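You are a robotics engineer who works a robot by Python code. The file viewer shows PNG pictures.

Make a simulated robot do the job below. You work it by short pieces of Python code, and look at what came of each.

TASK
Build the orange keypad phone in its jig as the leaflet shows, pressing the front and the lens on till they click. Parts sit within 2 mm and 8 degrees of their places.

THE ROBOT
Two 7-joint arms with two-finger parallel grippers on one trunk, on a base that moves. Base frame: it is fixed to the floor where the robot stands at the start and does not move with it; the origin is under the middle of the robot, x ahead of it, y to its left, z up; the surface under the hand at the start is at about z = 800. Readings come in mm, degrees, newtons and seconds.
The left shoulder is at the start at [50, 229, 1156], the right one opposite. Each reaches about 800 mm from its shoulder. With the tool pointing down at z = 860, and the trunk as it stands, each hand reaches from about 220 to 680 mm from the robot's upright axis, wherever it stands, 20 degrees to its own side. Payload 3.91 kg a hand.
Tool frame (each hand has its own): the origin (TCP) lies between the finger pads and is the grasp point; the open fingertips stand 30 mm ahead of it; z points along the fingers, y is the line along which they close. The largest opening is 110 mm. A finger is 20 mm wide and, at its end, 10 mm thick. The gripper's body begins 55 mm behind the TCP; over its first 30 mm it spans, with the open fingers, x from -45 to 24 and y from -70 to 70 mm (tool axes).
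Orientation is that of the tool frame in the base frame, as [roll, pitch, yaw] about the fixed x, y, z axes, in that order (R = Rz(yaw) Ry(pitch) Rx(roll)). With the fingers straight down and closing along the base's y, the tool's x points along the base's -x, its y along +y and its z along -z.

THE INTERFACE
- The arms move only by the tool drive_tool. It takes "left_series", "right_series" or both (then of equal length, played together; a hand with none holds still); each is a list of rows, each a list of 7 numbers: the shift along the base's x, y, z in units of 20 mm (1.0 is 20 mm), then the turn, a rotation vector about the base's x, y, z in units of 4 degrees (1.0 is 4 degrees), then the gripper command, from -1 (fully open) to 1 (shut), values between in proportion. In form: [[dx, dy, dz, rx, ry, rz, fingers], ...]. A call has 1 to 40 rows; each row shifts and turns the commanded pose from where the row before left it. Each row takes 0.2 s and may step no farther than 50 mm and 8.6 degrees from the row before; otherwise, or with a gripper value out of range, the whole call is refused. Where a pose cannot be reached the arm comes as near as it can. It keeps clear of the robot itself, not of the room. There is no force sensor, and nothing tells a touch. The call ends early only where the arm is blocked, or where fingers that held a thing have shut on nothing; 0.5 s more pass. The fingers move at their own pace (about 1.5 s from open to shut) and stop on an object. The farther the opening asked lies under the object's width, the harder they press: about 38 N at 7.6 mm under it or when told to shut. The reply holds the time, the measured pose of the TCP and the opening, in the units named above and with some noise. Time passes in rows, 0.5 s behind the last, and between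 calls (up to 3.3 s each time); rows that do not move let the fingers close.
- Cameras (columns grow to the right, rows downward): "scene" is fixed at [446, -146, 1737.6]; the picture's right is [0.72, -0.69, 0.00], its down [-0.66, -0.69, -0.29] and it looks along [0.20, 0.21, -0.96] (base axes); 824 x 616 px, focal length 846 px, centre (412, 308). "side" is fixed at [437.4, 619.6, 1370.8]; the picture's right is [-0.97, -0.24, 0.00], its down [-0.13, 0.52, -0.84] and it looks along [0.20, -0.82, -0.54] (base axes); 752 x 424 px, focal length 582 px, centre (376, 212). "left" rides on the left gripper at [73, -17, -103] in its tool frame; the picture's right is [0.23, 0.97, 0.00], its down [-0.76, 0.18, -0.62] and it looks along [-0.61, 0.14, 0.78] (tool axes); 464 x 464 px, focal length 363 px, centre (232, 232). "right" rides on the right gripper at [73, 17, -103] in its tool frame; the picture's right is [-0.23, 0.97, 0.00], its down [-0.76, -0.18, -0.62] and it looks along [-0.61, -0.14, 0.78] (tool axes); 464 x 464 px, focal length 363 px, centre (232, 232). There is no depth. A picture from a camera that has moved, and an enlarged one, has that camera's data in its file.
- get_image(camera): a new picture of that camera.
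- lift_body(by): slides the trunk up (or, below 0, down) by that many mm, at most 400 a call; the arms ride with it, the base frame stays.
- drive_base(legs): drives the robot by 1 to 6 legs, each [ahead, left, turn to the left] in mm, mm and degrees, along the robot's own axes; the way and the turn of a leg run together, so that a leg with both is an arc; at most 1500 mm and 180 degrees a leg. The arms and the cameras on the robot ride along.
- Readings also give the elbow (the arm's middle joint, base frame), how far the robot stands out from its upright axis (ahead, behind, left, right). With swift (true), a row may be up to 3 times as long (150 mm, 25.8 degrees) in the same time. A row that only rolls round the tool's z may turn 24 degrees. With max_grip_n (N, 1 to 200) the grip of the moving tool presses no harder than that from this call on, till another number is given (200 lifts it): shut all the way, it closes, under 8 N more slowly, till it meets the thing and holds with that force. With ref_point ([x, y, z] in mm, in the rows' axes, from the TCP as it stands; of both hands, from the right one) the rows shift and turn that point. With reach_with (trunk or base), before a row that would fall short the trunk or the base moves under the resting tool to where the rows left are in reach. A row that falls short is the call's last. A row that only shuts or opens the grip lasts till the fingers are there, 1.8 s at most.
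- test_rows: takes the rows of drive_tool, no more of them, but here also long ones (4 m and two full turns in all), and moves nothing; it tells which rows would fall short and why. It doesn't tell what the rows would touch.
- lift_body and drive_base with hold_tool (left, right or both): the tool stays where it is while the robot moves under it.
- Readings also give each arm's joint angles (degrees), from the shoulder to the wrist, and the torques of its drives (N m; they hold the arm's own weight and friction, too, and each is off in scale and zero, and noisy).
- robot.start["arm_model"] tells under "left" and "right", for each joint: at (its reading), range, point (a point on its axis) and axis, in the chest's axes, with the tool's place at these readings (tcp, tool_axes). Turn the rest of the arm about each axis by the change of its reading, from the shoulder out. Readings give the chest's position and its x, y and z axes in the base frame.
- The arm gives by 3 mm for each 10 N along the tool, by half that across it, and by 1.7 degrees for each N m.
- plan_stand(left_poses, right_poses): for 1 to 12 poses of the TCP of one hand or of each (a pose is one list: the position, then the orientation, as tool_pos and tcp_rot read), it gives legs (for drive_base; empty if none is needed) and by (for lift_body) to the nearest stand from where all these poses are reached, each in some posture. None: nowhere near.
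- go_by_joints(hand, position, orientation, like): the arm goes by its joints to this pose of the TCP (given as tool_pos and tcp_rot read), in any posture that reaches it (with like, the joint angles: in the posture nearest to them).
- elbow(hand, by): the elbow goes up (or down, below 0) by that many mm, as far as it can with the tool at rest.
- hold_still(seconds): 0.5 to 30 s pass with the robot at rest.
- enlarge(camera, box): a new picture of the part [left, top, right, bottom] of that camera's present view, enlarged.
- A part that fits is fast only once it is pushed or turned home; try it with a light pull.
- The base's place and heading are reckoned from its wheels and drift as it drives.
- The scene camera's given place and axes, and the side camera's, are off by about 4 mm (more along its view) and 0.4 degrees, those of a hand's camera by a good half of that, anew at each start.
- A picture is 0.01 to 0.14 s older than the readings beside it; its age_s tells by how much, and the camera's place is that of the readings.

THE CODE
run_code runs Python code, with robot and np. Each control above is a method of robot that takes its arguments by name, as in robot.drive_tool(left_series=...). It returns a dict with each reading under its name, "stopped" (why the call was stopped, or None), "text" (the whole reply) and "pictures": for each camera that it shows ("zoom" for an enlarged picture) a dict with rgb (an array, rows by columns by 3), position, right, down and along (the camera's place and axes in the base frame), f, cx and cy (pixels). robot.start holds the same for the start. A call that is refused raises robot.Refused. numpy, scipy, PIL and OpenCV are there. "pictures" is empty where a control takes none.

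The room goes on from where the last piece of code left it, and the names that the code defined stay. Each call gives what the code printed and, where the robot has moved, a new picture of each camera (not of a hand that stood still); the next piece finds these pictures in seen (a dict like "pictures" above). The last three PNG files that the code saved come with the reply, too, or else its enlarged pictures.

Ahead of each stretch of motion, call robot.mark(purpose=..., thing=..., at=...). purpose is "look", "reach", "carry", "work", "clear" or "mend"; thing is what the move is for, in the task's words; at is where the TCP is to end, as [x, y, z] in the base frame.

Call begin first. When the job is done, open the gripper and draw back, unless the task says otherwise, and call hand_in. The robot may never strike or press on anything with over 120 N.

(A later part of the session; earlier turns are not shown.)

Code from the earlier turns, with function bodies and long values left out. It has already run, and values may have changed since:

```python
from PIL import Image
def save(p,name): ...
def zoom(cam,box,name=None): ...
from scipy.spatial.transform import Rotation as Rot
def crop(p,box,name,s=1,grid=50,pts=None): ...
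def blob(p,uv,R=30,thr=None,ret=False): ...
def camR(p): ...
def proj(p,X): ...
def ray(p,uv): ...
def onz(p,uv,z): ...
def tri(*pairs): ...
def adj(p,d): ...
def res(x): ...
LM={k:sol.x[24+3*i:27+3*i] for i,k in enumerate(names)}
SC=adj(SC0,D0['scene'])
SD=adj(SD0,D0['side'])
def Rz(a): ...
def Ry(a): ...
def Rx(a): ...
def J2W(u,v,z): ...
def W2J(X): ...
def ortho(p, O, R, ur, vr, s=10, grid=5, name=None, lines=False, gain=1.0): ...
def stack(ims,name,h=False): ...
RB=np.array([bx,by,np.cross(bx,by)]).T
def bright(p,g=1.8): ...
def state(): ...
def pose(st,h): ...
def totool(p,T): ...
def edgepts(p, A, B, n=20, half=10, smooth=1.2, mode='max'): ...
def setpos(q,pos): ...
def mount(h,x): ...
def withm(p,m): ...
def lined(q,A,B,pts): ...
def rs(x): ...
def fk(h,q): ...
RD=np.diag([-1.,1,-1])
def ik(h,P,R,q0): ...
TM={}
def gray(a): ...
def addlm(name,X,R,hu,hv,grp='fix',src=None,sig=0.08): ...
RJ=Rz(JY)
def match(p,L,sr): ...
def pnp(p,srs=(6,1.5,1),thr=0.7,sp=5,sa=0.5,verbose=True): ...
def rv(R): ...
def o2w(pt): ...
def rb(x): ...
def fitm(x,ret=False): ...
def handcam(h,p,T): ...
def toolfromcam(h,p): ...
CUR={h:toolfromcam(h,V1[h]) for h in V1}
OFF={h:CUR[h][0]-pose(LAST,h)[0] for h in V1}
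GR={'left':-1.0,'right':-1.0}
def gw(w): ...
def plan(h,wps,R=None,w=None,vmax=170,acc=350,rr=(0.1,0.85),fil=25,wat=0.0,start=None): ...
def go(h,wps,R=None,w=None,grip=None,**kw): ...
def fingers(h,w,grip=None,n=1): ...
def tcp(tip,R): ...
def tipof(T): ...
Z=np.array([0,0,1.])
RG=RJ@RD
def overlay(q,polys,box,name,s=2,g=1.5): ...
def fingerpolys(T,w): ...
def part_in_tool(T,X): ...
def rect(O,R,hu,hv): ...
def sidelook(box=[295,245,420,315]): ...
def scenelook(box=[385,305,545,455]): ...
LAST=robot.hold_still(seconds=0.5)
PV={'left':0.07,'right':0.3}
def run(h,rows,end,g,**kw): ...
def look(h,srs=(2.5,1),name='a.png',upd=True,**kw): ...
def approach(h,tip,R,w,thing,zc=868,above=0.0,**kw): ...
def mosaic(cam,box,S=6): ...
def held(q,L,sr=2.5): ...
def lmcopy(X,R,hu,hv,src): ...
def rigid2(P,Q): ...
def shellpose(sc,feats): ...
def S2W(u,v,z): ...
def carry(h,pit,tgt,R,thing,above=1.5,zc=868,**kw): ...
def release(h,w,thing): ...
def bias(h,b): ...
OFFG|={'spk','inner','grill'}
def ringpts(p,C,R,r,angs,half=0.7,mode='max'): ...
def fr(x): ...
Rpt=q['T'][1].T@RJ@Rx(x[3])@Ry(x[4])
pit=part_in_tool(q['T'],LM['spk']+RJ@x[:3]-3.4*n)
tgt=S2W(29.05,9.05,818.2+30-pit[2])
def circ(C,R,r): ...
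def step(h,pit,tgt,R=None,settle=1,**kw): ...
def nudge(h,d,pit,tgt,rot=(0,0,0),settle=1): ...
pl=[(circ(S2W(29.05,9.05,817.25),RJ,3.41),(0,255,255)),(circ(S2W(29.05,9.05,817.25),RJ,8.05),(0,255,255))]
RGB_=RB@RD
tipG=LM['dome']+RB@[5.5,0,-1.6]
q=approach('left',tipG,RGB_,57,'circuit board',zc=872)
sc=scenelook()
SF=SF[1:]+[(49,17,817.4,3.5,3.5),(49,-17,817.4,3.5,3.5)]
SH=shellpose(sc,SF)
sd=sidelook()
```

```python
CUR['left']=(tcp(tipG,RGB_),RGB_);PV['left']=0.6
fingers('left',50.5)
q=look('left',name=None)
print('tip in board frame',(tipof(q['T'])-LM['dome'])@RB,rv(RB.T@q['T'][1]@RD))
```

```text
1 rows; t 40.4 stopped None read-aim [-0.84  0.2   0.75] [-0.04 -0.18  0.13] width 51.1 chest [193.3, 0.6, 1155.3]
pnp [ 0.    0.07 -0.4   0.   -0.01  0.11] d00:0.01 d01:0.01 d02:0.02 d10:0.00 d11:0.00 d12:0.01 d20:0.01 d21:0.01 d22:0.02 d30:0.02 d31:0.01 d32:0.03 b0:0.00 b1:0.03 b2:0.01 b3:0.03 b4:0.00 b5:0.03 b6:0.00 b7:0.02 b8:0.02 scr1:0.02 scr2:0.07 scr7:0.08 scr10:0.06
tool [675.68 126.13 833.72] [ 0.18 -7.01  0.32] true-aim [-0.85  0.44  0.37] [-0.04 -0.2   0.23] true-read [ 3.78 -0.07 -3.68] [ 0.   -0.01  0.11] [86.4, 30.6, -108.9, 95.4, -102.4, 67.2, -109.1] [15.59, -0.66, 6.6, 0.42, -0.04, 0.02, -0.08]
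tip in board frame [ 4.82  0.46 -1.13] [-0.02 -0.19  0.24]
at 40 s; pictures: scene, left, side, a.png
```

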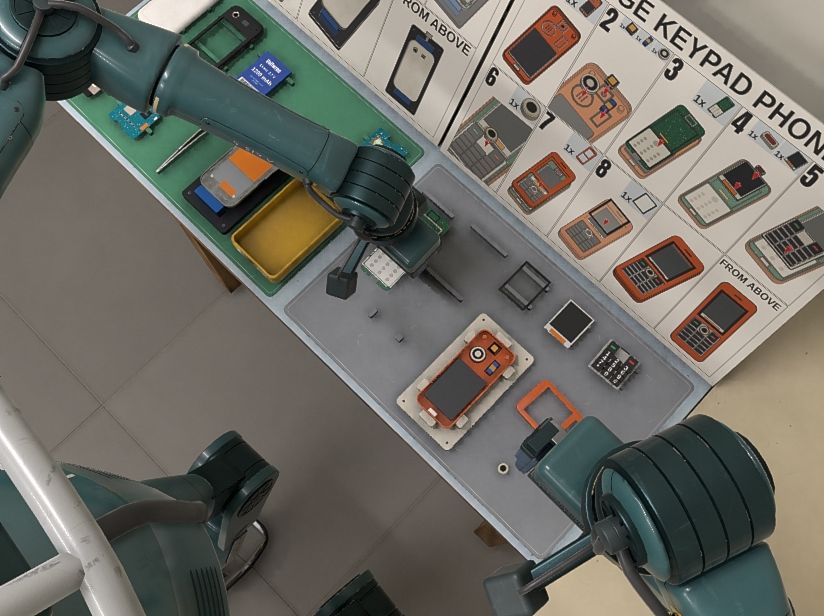

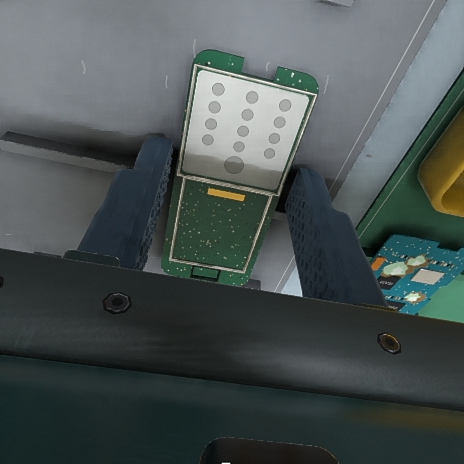

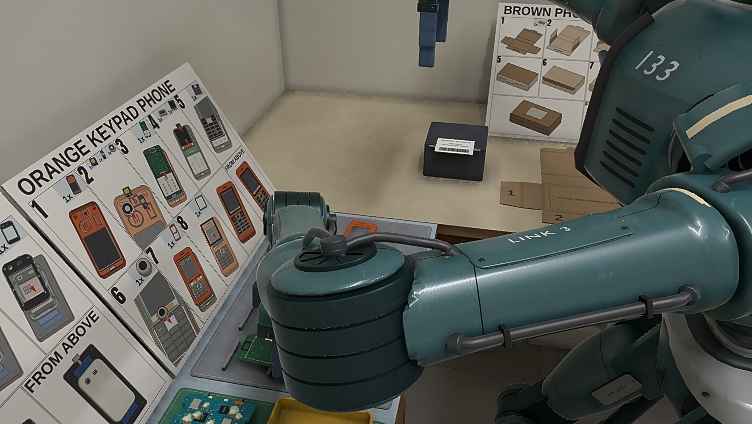

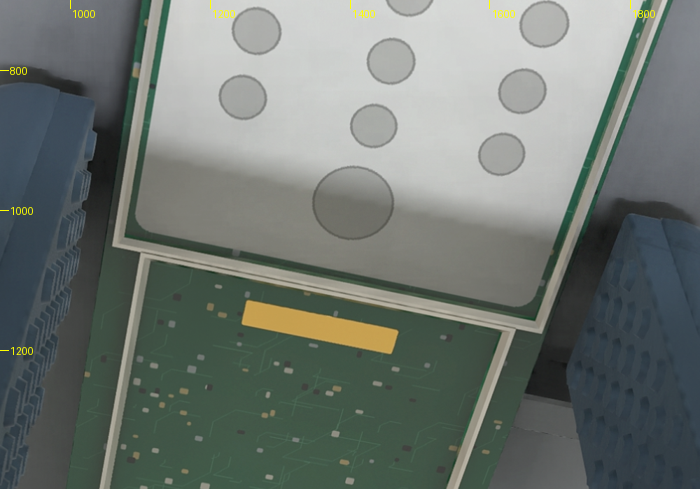

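```python
def inhand(h,q,grp,Tg,srs=(2,1),**kw):
    # tool pose as it would be if the part still lay where it was first seen
    global OFFG
    keep=OFFG;OFFG={L['grp'] for L in TM.values()}-{grp}
    try: p=pnp(handcam(h,q,Tg),srs=srs,sp=10,sa=4,**kw)
    finally: OFFG=keep
    return toolfromcam(h,p)
OFFG|={'board'}
fingers('left',0,grip=7)
q=look('left',upd=False)
Tb=inhand('left',q,'board',q['T']);print('tip in board frame',(tipof(Tb)-LM['dome'])@RB,rv(RB.T@Tb[1]@RD))
# outlines: board and the shell's inner rim
def edgeline(p,O,R,a,b,half=0.6,mode='max',n=10):
    A=O+R@np.r_[a,0];B=O+R@np.r_[b,0];t=(B-A)/np.linalg.norm(B-A);nn=np.cross(R[:,2],t);c=(A+B)/2
    hp=np.linalg.norm(proj(p,c+half*nn)-proj(p,c))
    pts=edgepts(p,proj(p,A),proj(p,B),n=n,half=max(2,round(hp)),smooth=0.8,mode=mode)
    d=ray(p,pts);X=p['position']+d*(((O-p['position'])@R[:,2])/(d@R[:,2]))[:,None]
    return ((X-O)@R)[:,:2]
for a,b in [((-40.6,8),(-40.6,15)),((70,-12),(70,12)),((-30,23),(60,23)),((-30,-23),(60,-23))]:
    print('board',np.median(edgeline(SC,LM['dome']-0.1*RB[:,2],RB,a,b),0))
stack([ortho(p,J2W(0,0,819),RJ,ur,(-28,28),s=16,grid=2,gain=1.3) for p in (SC,SD) for ur in ((-60,-44),(44,60))],'b.png',h=True)
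```

```text
1 rows; t 41.2 stopped None read-aim [ 0.32 -0.49  0.92] [ 0.1   0.02 -0.09] width 45.9 chest [193.4, 0.6, 1155.3]
pnp [ 0.24  0.05 -0.26 -0.01 -0.02  0.05] scr1:0.01 scr2:0.03 scr7:0.03 scr10:0.04
tool [676.35 125.72 834.36] [ 0.26 -7.01  0.27] true-aim [ 0.57 -0.37  0.69] [ 0.09 -0.   -0.04] true-read [ 4.05 -0.18 -3.54] [-0.01 -0.02  0.05] [86.5, 30.5, -108.9, 95.3, -102.3, 67.2, -109.2] [14.85, -0.43, 6.01, 0.57, -0.12, -0.07, -0.05]
pnp [-0.14  0.09 -0.09 -0.06 -0.03  0.04] d00:0.02 d01:0.01 d02:0.02 d10:0.01 d11:0.01 d12:0.00 d20:0.01 d21:0.01 d22:0.01 d30:0.01 d31:0.01 d32:0.02 b0:0.00 b1:0.03 b2:0.01 b3:0.02 b4:0.01 b5:0.02 b6:0.00 b7:0.01 b8:0.01
tip in board frame [ 5.44  0.07 -0.63] [ 0.   -0.22  0.24]
board [-40.75  11.49]
board [70.   -0.03]
board [14.81 23.03]
board [ 14.81 -23.18]
at 41 s; pictures: scene, left, side, a.png, b.png
```

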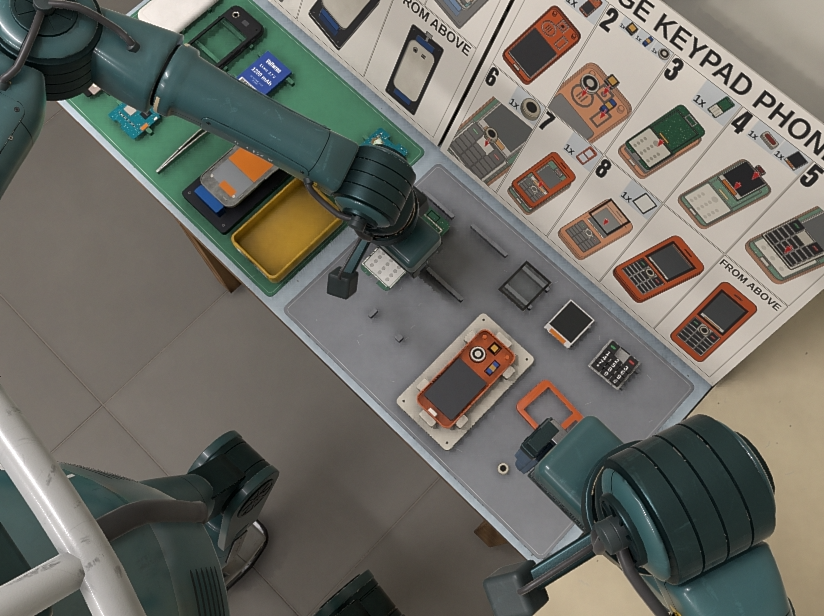

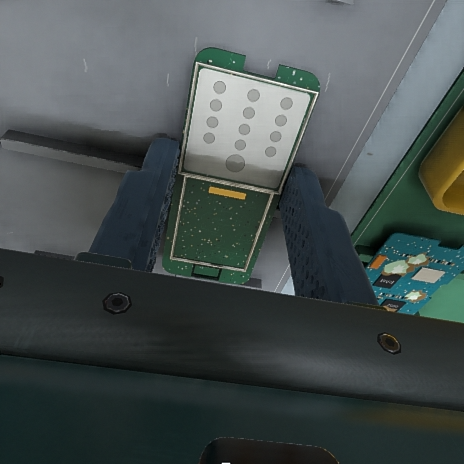

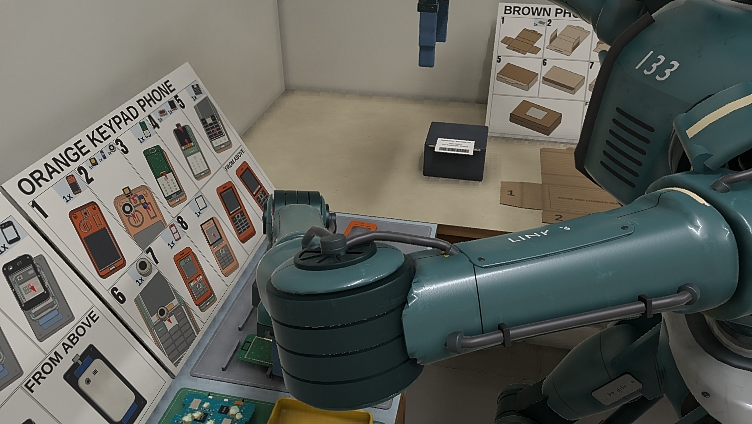

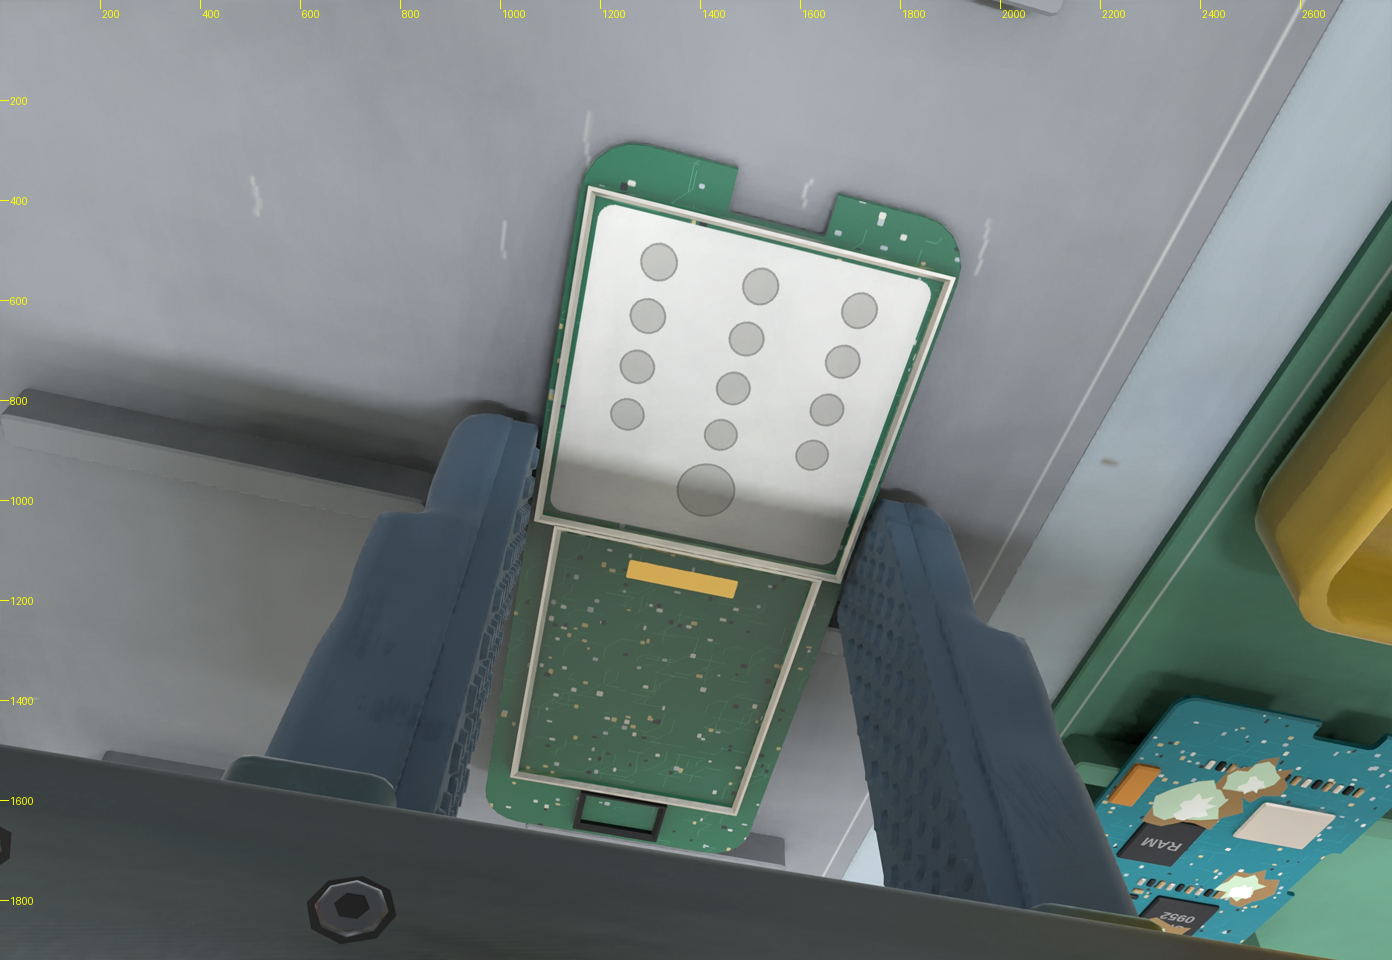

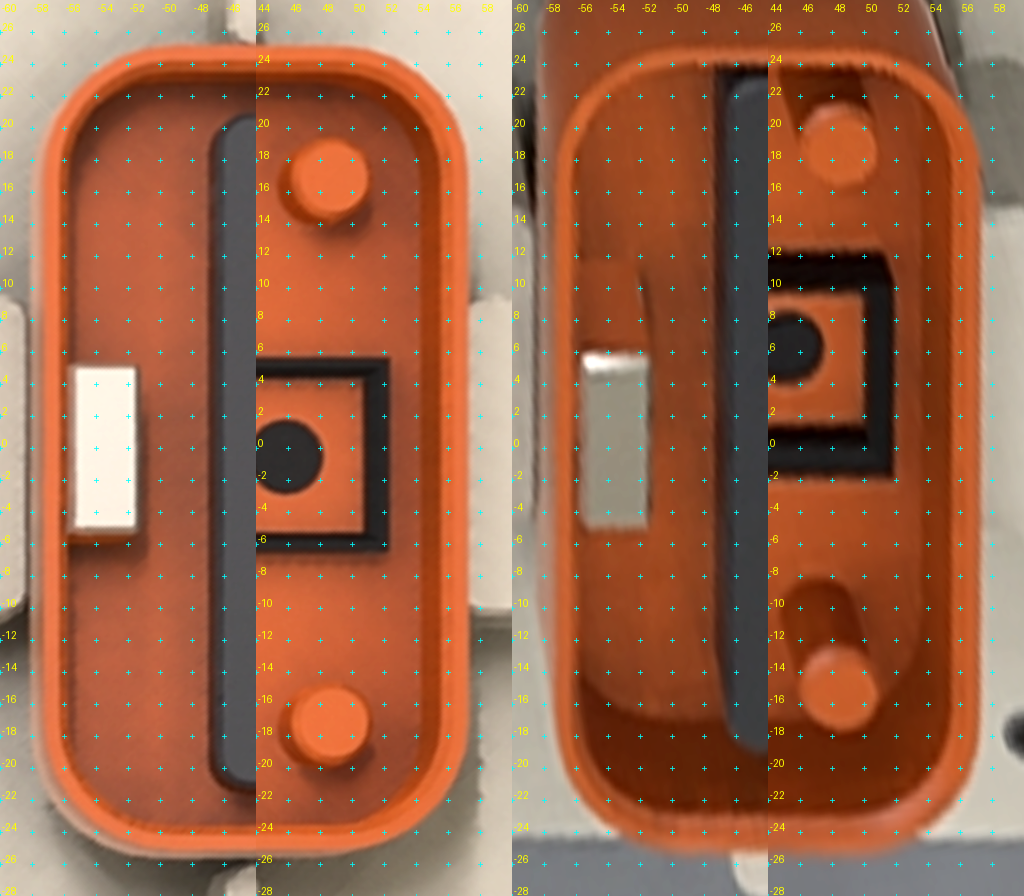

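```python
BC=LM['dome']+RB@[14.63,-0.03,0]
def boardinfo(q):
    global Tb,pit,Rpt
    Tb=inhand('left',q,'board',Tb,verbose=False);pit=part_in_tool(Tb,BC);Rpt=Tb[1].T@RB
    T=q['T'];print('pit',pit,'board err',(T[0]+T[1]@pit-tgt)@RJ,'rot err',rv((RJ@Rz(SH[1])).T@T[1]@Rpt),'tip z',tipof(T)[2].round(2))
pit=part_in_tool(Tb,BC);Rpt=Tb[1].T@RB
tgt=S2W(-0.1,0,819.55+0.63)
CUR['left']=(q['T'][0],q['T'][1]);bias('left',[0.5,-1.2,0.4])
q=carry('left',pit,tgt,RJ@Rz(SH[1])@Rpt.T,'circuit board',above=2.5,zc=866,vmax=100,rr=(0.1,0.6))
boardinfo(q)
```

```text
17 rows; t 44.7 stopped None read-aim [-1.28  0.89 -0.05] [ 0.1  -0.07  0.1 ] width 45.9 chest [193.4, 0.6, 1155.3]
pnp [ 0.94 -0.66  0.02  0.01 -0.02 -0.07] sTL:0.01 sBL:0.01 scr0:0.06 scr2:0.03 scr5:0.01
tool [617.49 -36.63 852.05] [ 0.12 -0.31  0.25] true-aim [-0.29  0.16  0.  ] [ 0.11 -0.09  0.03] true-read [ 4.79 -1.03 -3.25] [ 0.01 -0.02 -0.07] [85.0, 6.3, -104.0, 87.0, -94.7, 75.4, -96.1] [14.35, -0.96, 6.05, 0.55, -0.02, -0.07, -0.08]
PART ERR (J) [-0.23  0.23  2.52] tip z 822.05
pit [-9.2  -0.13 29.43] board err [-0.22  0.24  2.49] rot err [ 0.1  -0.12  0.03] tip z 822.05
at 45 s; pictures: scene, left, side, a.png
```

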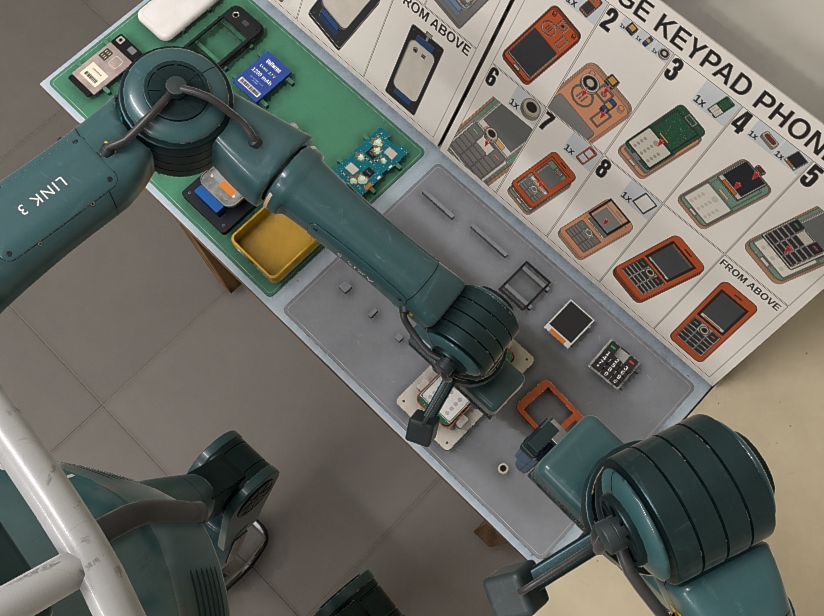

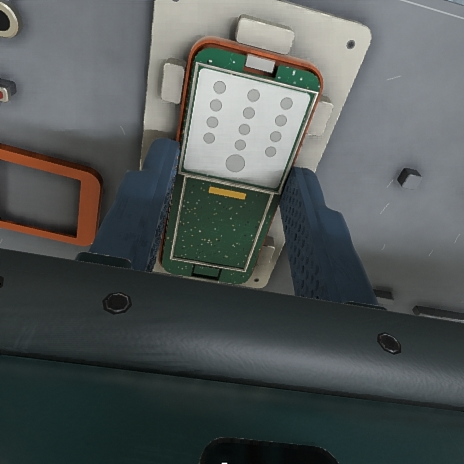

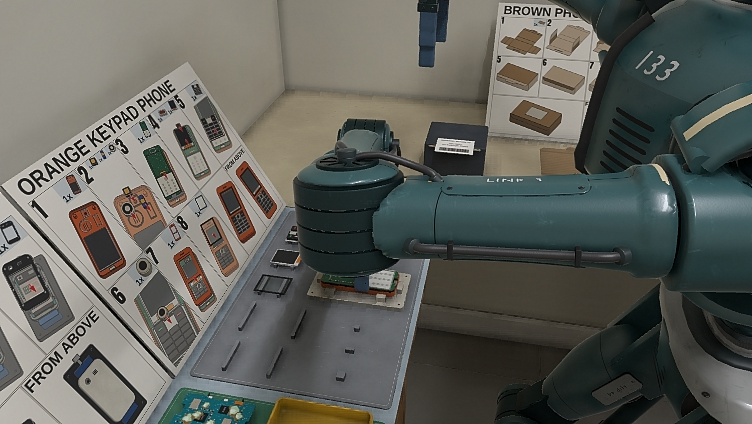

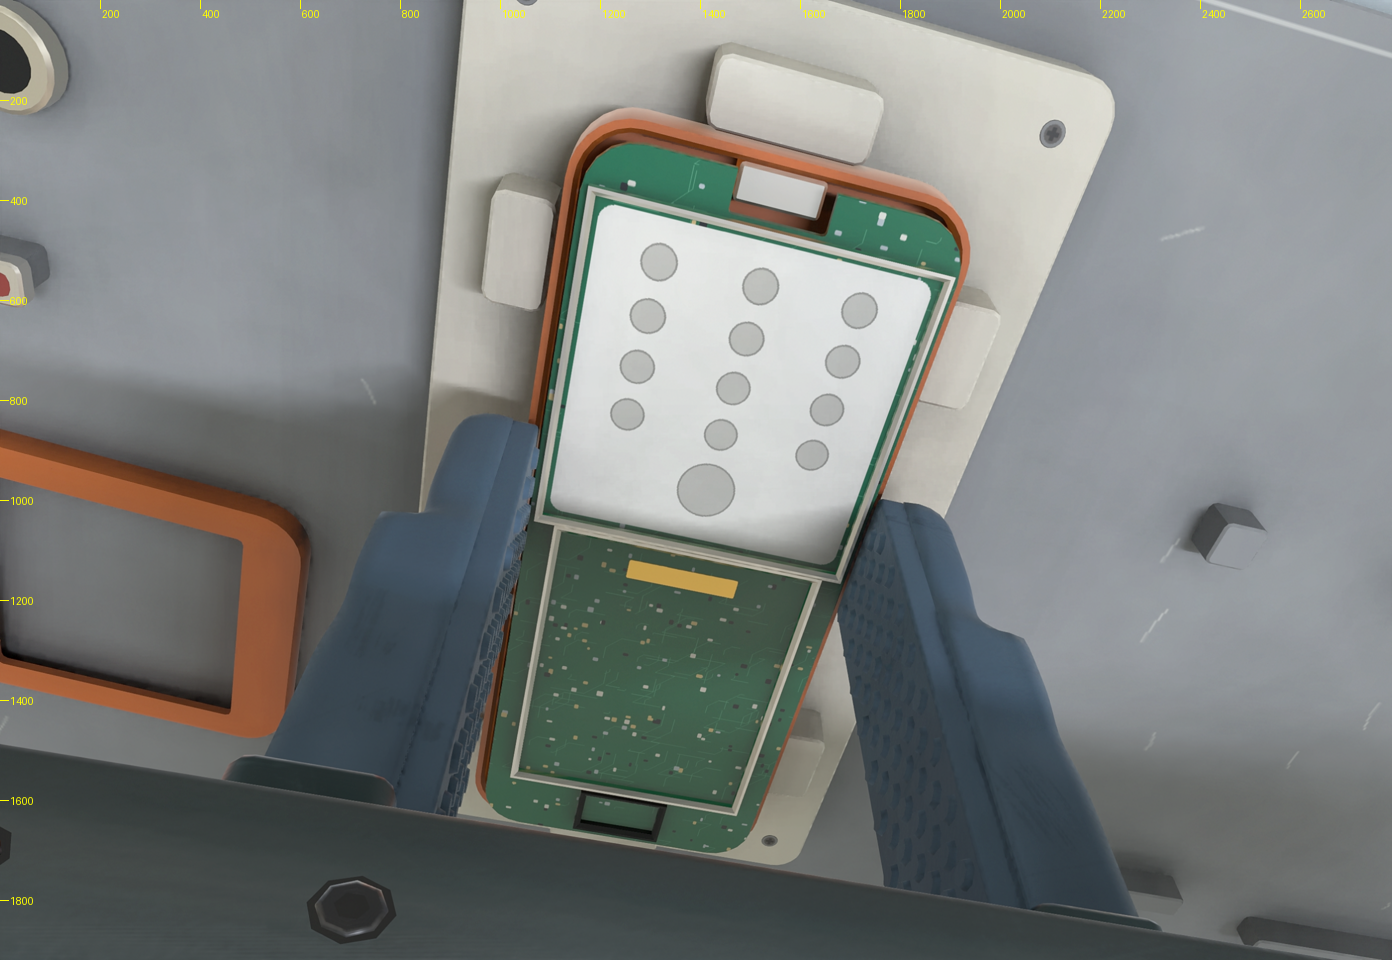

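```python
q=step('left',pit,tgt+0.1*Z);boardinfo(q)
```

```text
2 rows; t 45.5 stopped None read-aim [-0.72  0.56  0.14] [-0.01  0.02  0.07] width 45.9 chest [193.4, 0.6, 1155.3]
pnp [ 0.87 -0.71 -0.37 -0.    0.01 -0.1 ] sTL:0.02 sBL:0.01 scr0:0.08 scr5:0.03
tool [617.88 -37.14 849.41] [ 0.11 -0.28  0.21] true-aim [ 0.15 -0.28 -0.25] [-0.01  0.03 -0.04] true-read [ 4.68 -1.14 -3.69] [-0.    0.01 -0.1 ] [84.7, 6.1, -104.2, 86.6, -94.9, 75.2, -96.3] [15.07, -0.46, 6.23, 0.92, -0.08, -0.07, 0.0]
asked [ 0.2  -0.22 -2.39] PART ERR (J) [ 0.13 -0.3  -0.26] tip z 819.41
pit [-9.2  -0.14 29.43] board err [ 0.13 -0.3  -0.16] rot err [ 0.09 -0.09 -0.01] tip z 819.41
at 45 s; pictures: scene, side, a.png
```

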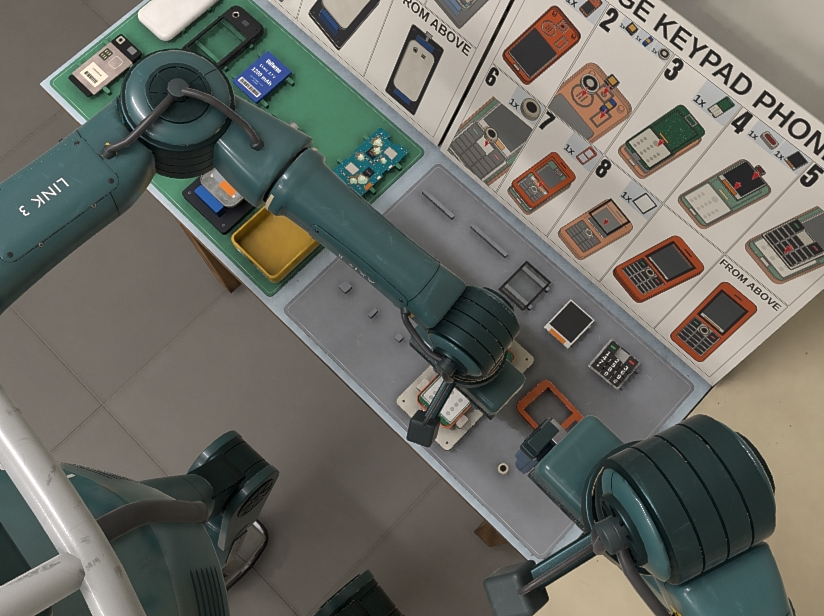

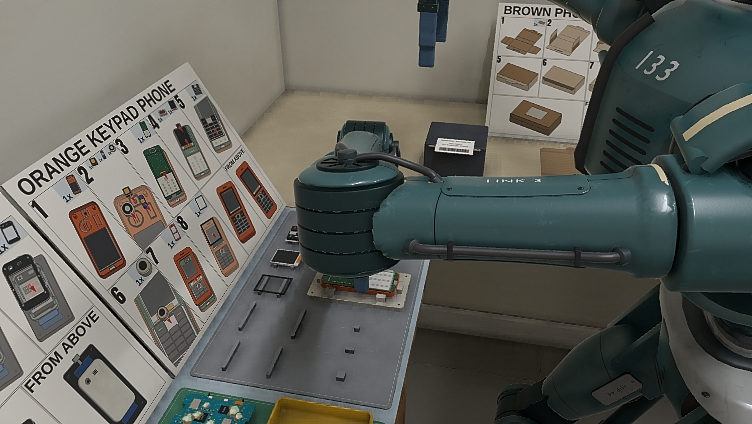

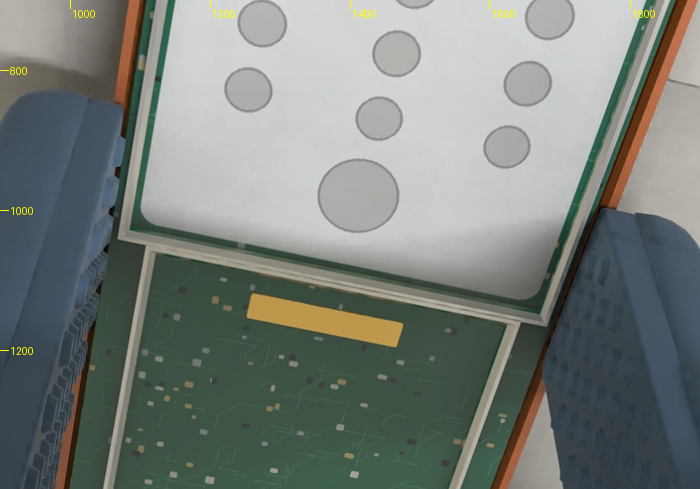

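```python
q=release('left',52,'circuit board')
boardinfo(q);T=q['T'];print('board centre in J',W2J(T[0]+T[1]@pit))
crop(bright(q,1.3),[700,100,2200,1800],'a.png',s=0.6,grid=200)
```

```text
1 rows; t 46.2 stopped None read-aim [-0.74  0.87  0.32] [ 0.   -0.01  0.1 ] width 51.9 chest [193.4, 0.6, 1155.3]
pnp [ 0.78 -0.7  -0.38 -0.    0.   -0.09] sTL:0.02 sBL:0.01 scr0:0.09 scr5:0.02
tool [617.9  -37.02 849.41] [ 0.11 -0.29  0.23] true-aim [ 0.06  0.04 -0.07] [-0.   -0.01  0.01] true-read [ 4.6  -1.12 -3.69] [-0.    0.   -0.09] [84.7, 6.2, -104.2, 86.6, -94.9, 75.2, -96.3] [14.7, -1.15, 6.26, 0.66, -0.01, -0.03, -0.02]
pit [-9.2  -0.14 30.76] board err [ 0.16 -0.18 -1.48] rot err [-0.02 -0.07  0.01] tip z 819.41
board centre in J [ -0.13   0.09 818.7 ]
at 46 s; pictures: scene, left, side, a.png
```

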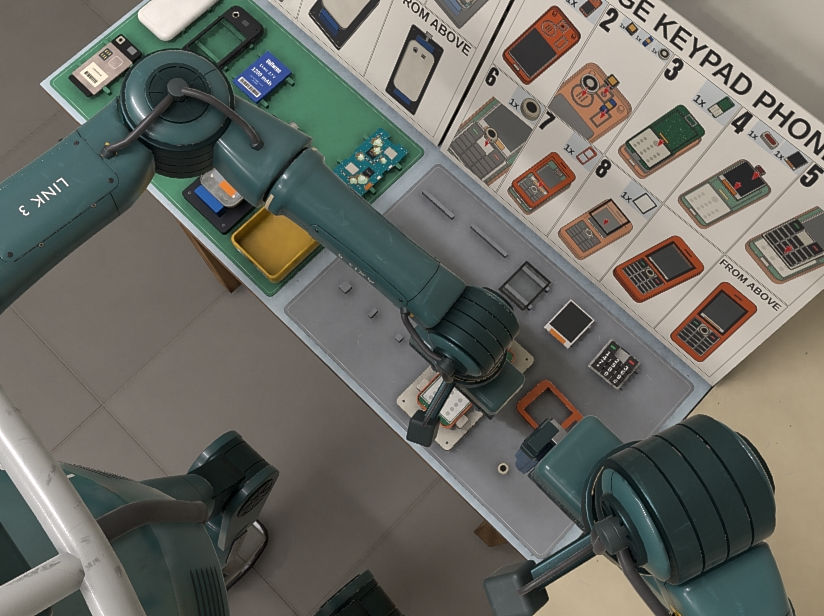

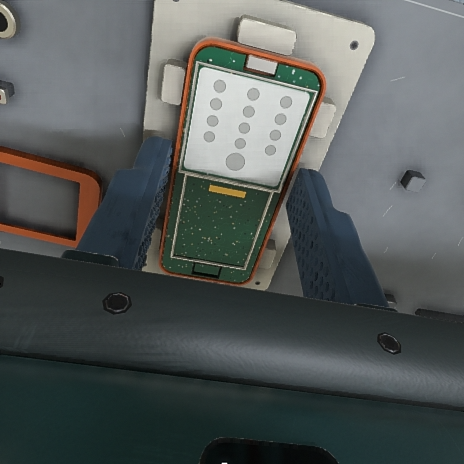

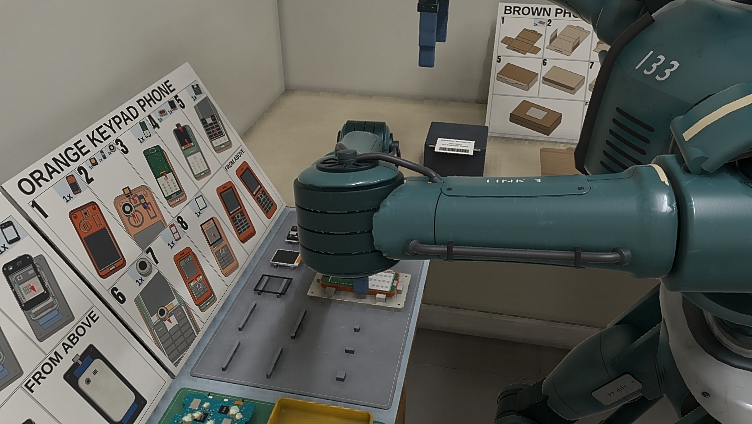

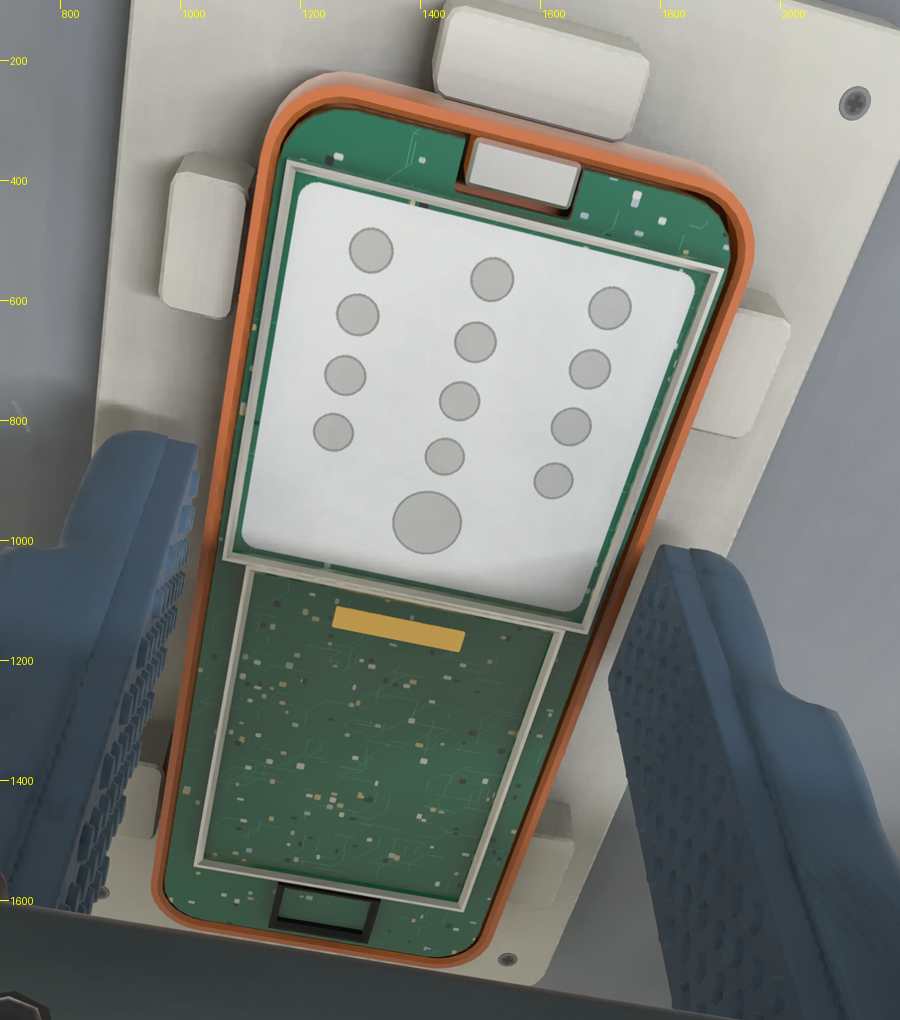

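```python
BT=(T[0]+T[1]@pit,T[1]@Rpt)
ch=np.array(LAST['chest position']);q0=np.array(LAST['left_joint angles'])
def segd(a,b,c,d):
    s=np.linspace(0,1,60)[:,None];P=a+(b-a)*s;Q=c+(d-c)*s;return np.linalg.norm(P[:,None]-Q[None],axis=2).min()
for P in [(430,200,880),(420,230,880),(400,230,900),(400,260,880),(440,170,880),(420,180,870),(400,300,880),(450,250,870)]:
    qq=q0
    for s in np.linspace(0.1,1,10): qq,e=ik('left',CUR['left'][0]*(1-s)+np.array(P)*s-ch,RG,qq)
    el=fk('left',qq)[2]+ch;wr=np.array(P)+190*Z
    cl=min(min(segd(SD['position'],np.array(X),el,wr),segd(SD['position'],np.array(X),wr,wr-130*Z)) for X in [(570,-37,819),(685,-37,819),(588,-134,803)])
    print(P,qq.round(0),round(e,1),el.round(0),round(cl), robot.test_rows(left_series=plan('left',[CUR['left'][0]+40*Z,P],RG)[0])['text'][:60])
```

```text
(430, 200, 880) [  94.   58. -119.  144. -109.   74.  -89.] 16.8 [ 424.  482. 1157.] 72 left hand would fall short: row 13, 14, 15 (row 13: joint 4 
(420, 230, 880) [  95.   66. -123.  144. -109.   73.  -98.] 26.5 [ 384.  507. 1158.] 93 left hand would fall short: row 13, 14, 15, 16 (row 13: join
(400, 230, 900) [  99.   67. -122.  144. -103.   74. -100.] 49.0 [ 383.  507. 1166.] 103 left hand would fall short: row 12, 13, 14, 15, 16 (row 12: 
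(400, 260, 880) [  96.   77. -125.  144. -109.   73. -109.] 39.8 [ 329.  528. 1153.] 110 left hand would fall short: row 13, 14, 15, 16, 17 (row 13: 
(440, 170, 880) [  91.   51. -116.  144. -109.   75.  -82.] 3.7 [ 454.  458. 1152.] 49 left hand would fall short: row 13, 14 (row 13: joint 4 at i
(420, 180, 870) [  92.   51. -120.  144. -112.   73.  -82.] 17.4 [ 453.  459. 1151.] 58 left hand would fall short: row 13, 14, 15 (row 13: joint 4 
(400, 300, 880) [  97.   92. -124.  144. -110.   75. -123.] 30.3 [ 252.  540. 1145.] 108 left hand would fall short: row 14, 15, 16, 17, 18, 19 (row 
(450, 250, 870) [  92.   73. -119.  144. -112.   74. -104.] 0.0 [ 353.  520. 1150.] 63 every row is in reach
at 46 s; pictures: scene, side
```

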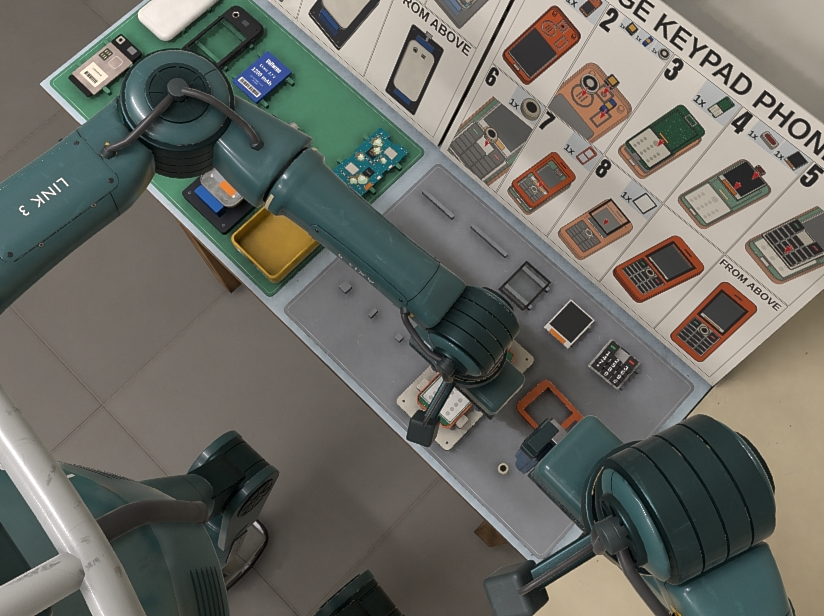

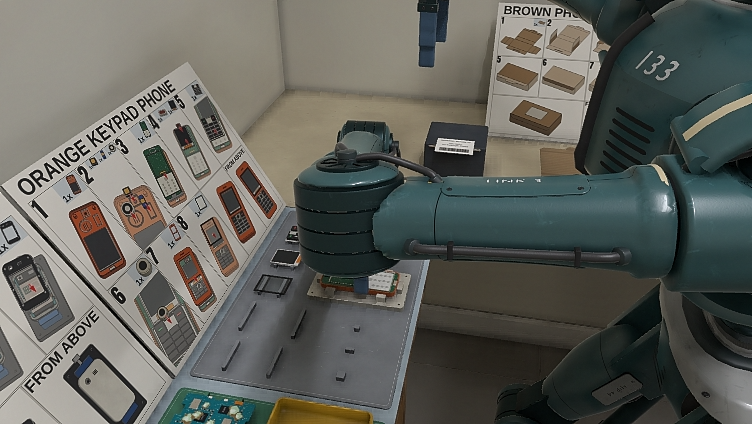

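```python
for P in [(440,330,870),(420,370,870),(400,400,880),(450,290,865),(800,150,1100),(820,180,1080),(780,140,1130),(700,130,1170),(620,150,1180),(830,200,1050)]:
    qq=q0
    for s in np.linspace(0.1,1,10): qq,e=ik('left',CUR['left'][0]*(1-s)+np.array(P)*s-ch,RG,qq)
    el=fk('left',qq)[2]+ch;wr=np.array(P)+190*Z;sh=ch+[50,229,0]
    cl=[round(min(segd(SD['position'],np.array(X),el,wr),segd(SD['position'],np.array(X),el,sh),segd(SD['position'],np.array(X),wr,wr-130*Z))) for X in [(570,-37,825),(685,-37,825),(588,-134,803)]]
    print(P,qq.round(0),round(e,1),el.round(0),cl, robot.test_rows(left_series=plan('left',[CUR['left'][0]+40*Z,P],RG)[0])['text'][:60])
Image.new('RGB',(8,8)).save('a.png')
```

```text
(440, 330, 870) [  92.   93. -118.  141. -110.   75. -127.] 0.0 [ 243.  540. 1146.] [84, 128, 99] every row is in reach
(420, 370, 870) [  91.  105. -116.  140. -110.   75. -139.] 0.0 [ 183.  534. 1145.] [112, 150, 127] every row is in reach
(400, 400, 880) [  90.  114. -112.  140. -107.   76. -150.] 0.0 [ 136.  521. 1147.] [131, 166, 144] every row is in reach
(450, 290, 865) [  92.   82. -119.  142. -112.   73. -115.] 0.0 [ 302.  535. 1148.] [67, 121, 81] every row is in reach
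(800, 150, 1100) [ 105.   14.  -93.   45.  -80.  100. -146.] 0.0 [ 539.  287. 1232.] [102, 106, 85] every row is in reach
(820, 180, 1080) [ 103.   14.  -95.   38.  -81.   99. -154.] 0.0 [ 542.  284. 1221.] [97, 99, 79] every row is in reach
(780, 140, 1130) [ 108.   16.  -92.   51.  -79.  103. -142.] 0.0 [ 533.  295. 1248.] [108, 112, 92] every row is in reach
(700, 130, 1170) [ 113.   25.  -88.   74.  -73.  107. -126.] 0.0 [ 510.  344. 1268.] [96, 97, 81] every row is in reach
(620, 150, 1180) [ 115.   36.  -84.   95.  -67.  108. -114.] 0.0 [ 479.  396. 1270.] [65, 71, 54] every row is in reach
(830, 200, 1050) [ 100.   14.  -96.   35.  -82.   96. -157.] 0.0 [ 544.  287. 1206.] [85, 85, 67] every row is in reach
at 46 s; pictures: scene, side, a.png
```

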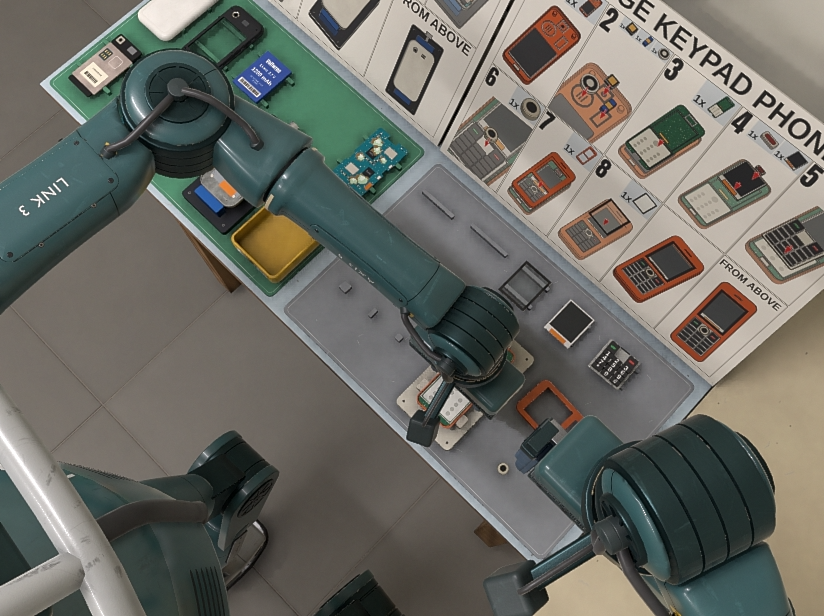

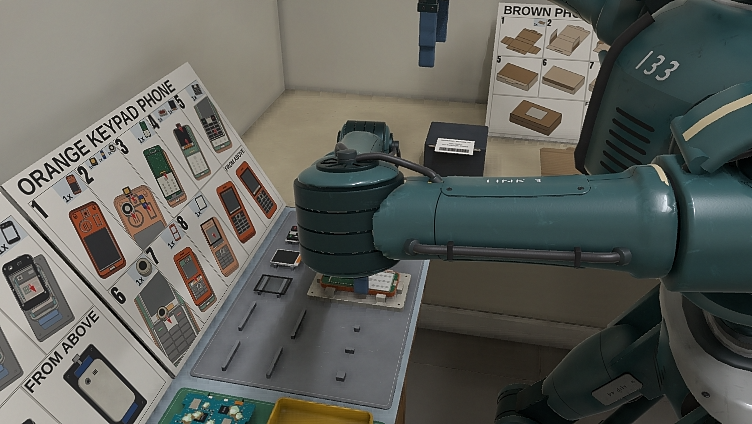

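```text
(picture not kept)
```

```python
P=np.array([765,150,1130.])
robot.mark(purpose='clear',thing='circuit board',at=[float(v) for v in P-OFF['left']])
go('left',[CUR['left'][0]+50*Z,P],RG,w=110,wat=0.06,vmax=220)
OFF['right']=np.array([3.8,-1.8,-3.5]);bias('right',[0.3,0.3,-1.6])
tipG=LM['ear']+RJ@[0,0,-1.3];aim=tcp(tipG,RG)+3*Z
rows,end,g=plan('right',[aim+55*Z,aim],RG,w=22,vmax=200);rows+=[[0,0,0,0,0,0,g]]
print(robot.test_rows(right_series=rows)['text'])
robot.mark(purpose='reach',thing='earpiece',at=[float(v) for v in tcp(tipG,RG)-OFF['right']])
run('right',rows,end,g)
q=look('right');print('TIP ERR',(tipof(q['T'])-tipG)@RJ)
sd=sidelook([290,205,430,315])
overlay(sd,fingerpolys(q['T'],LAST['right_width']),[100,100,800,650],'b.png',s=2)
```

```text
13 rows; t 49.2 stopped None read-aim [-0.4  1.6 -2.7] [-0.11  0.2   0.02] width 109.9 chest [193.1, 0.6, 1154.3]
every row is in reach
13 rows; t 51.9 stopped None read-aim [-0.27  1.01 -0.44] [ 0.3   0.01 -0.28] width 22.2 chest [193.1, 1.7, 1154.9]
pnp [ 1.   -0.81  1.77 -0.04 -0.04  0.08] nav:0.02 ear:0.05 slot:0.08 scr11:0.04 scr12:0.05
tool [ 615.79 -137.48  841.74] [ 0.26 -0.03 -0.2 ] true-aim [0.82 0.23 1.4 ] [ 0.26 -0.03 -0.2 ] true-read [ 4.89 -2.58 -1.66] [-0.04 -0.04  0.08] [77.4, 39.0, -96.8, 106.5, -103.7, 78.6, -112.1] [12.59, 0.38, 6.63, 2.08, -0.28, 0.06, 0.11]
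TIP ERR [0.85 0.33 4.4 ]
at 52 s; pictures: scene, right, left, side, a.png, b.png
```

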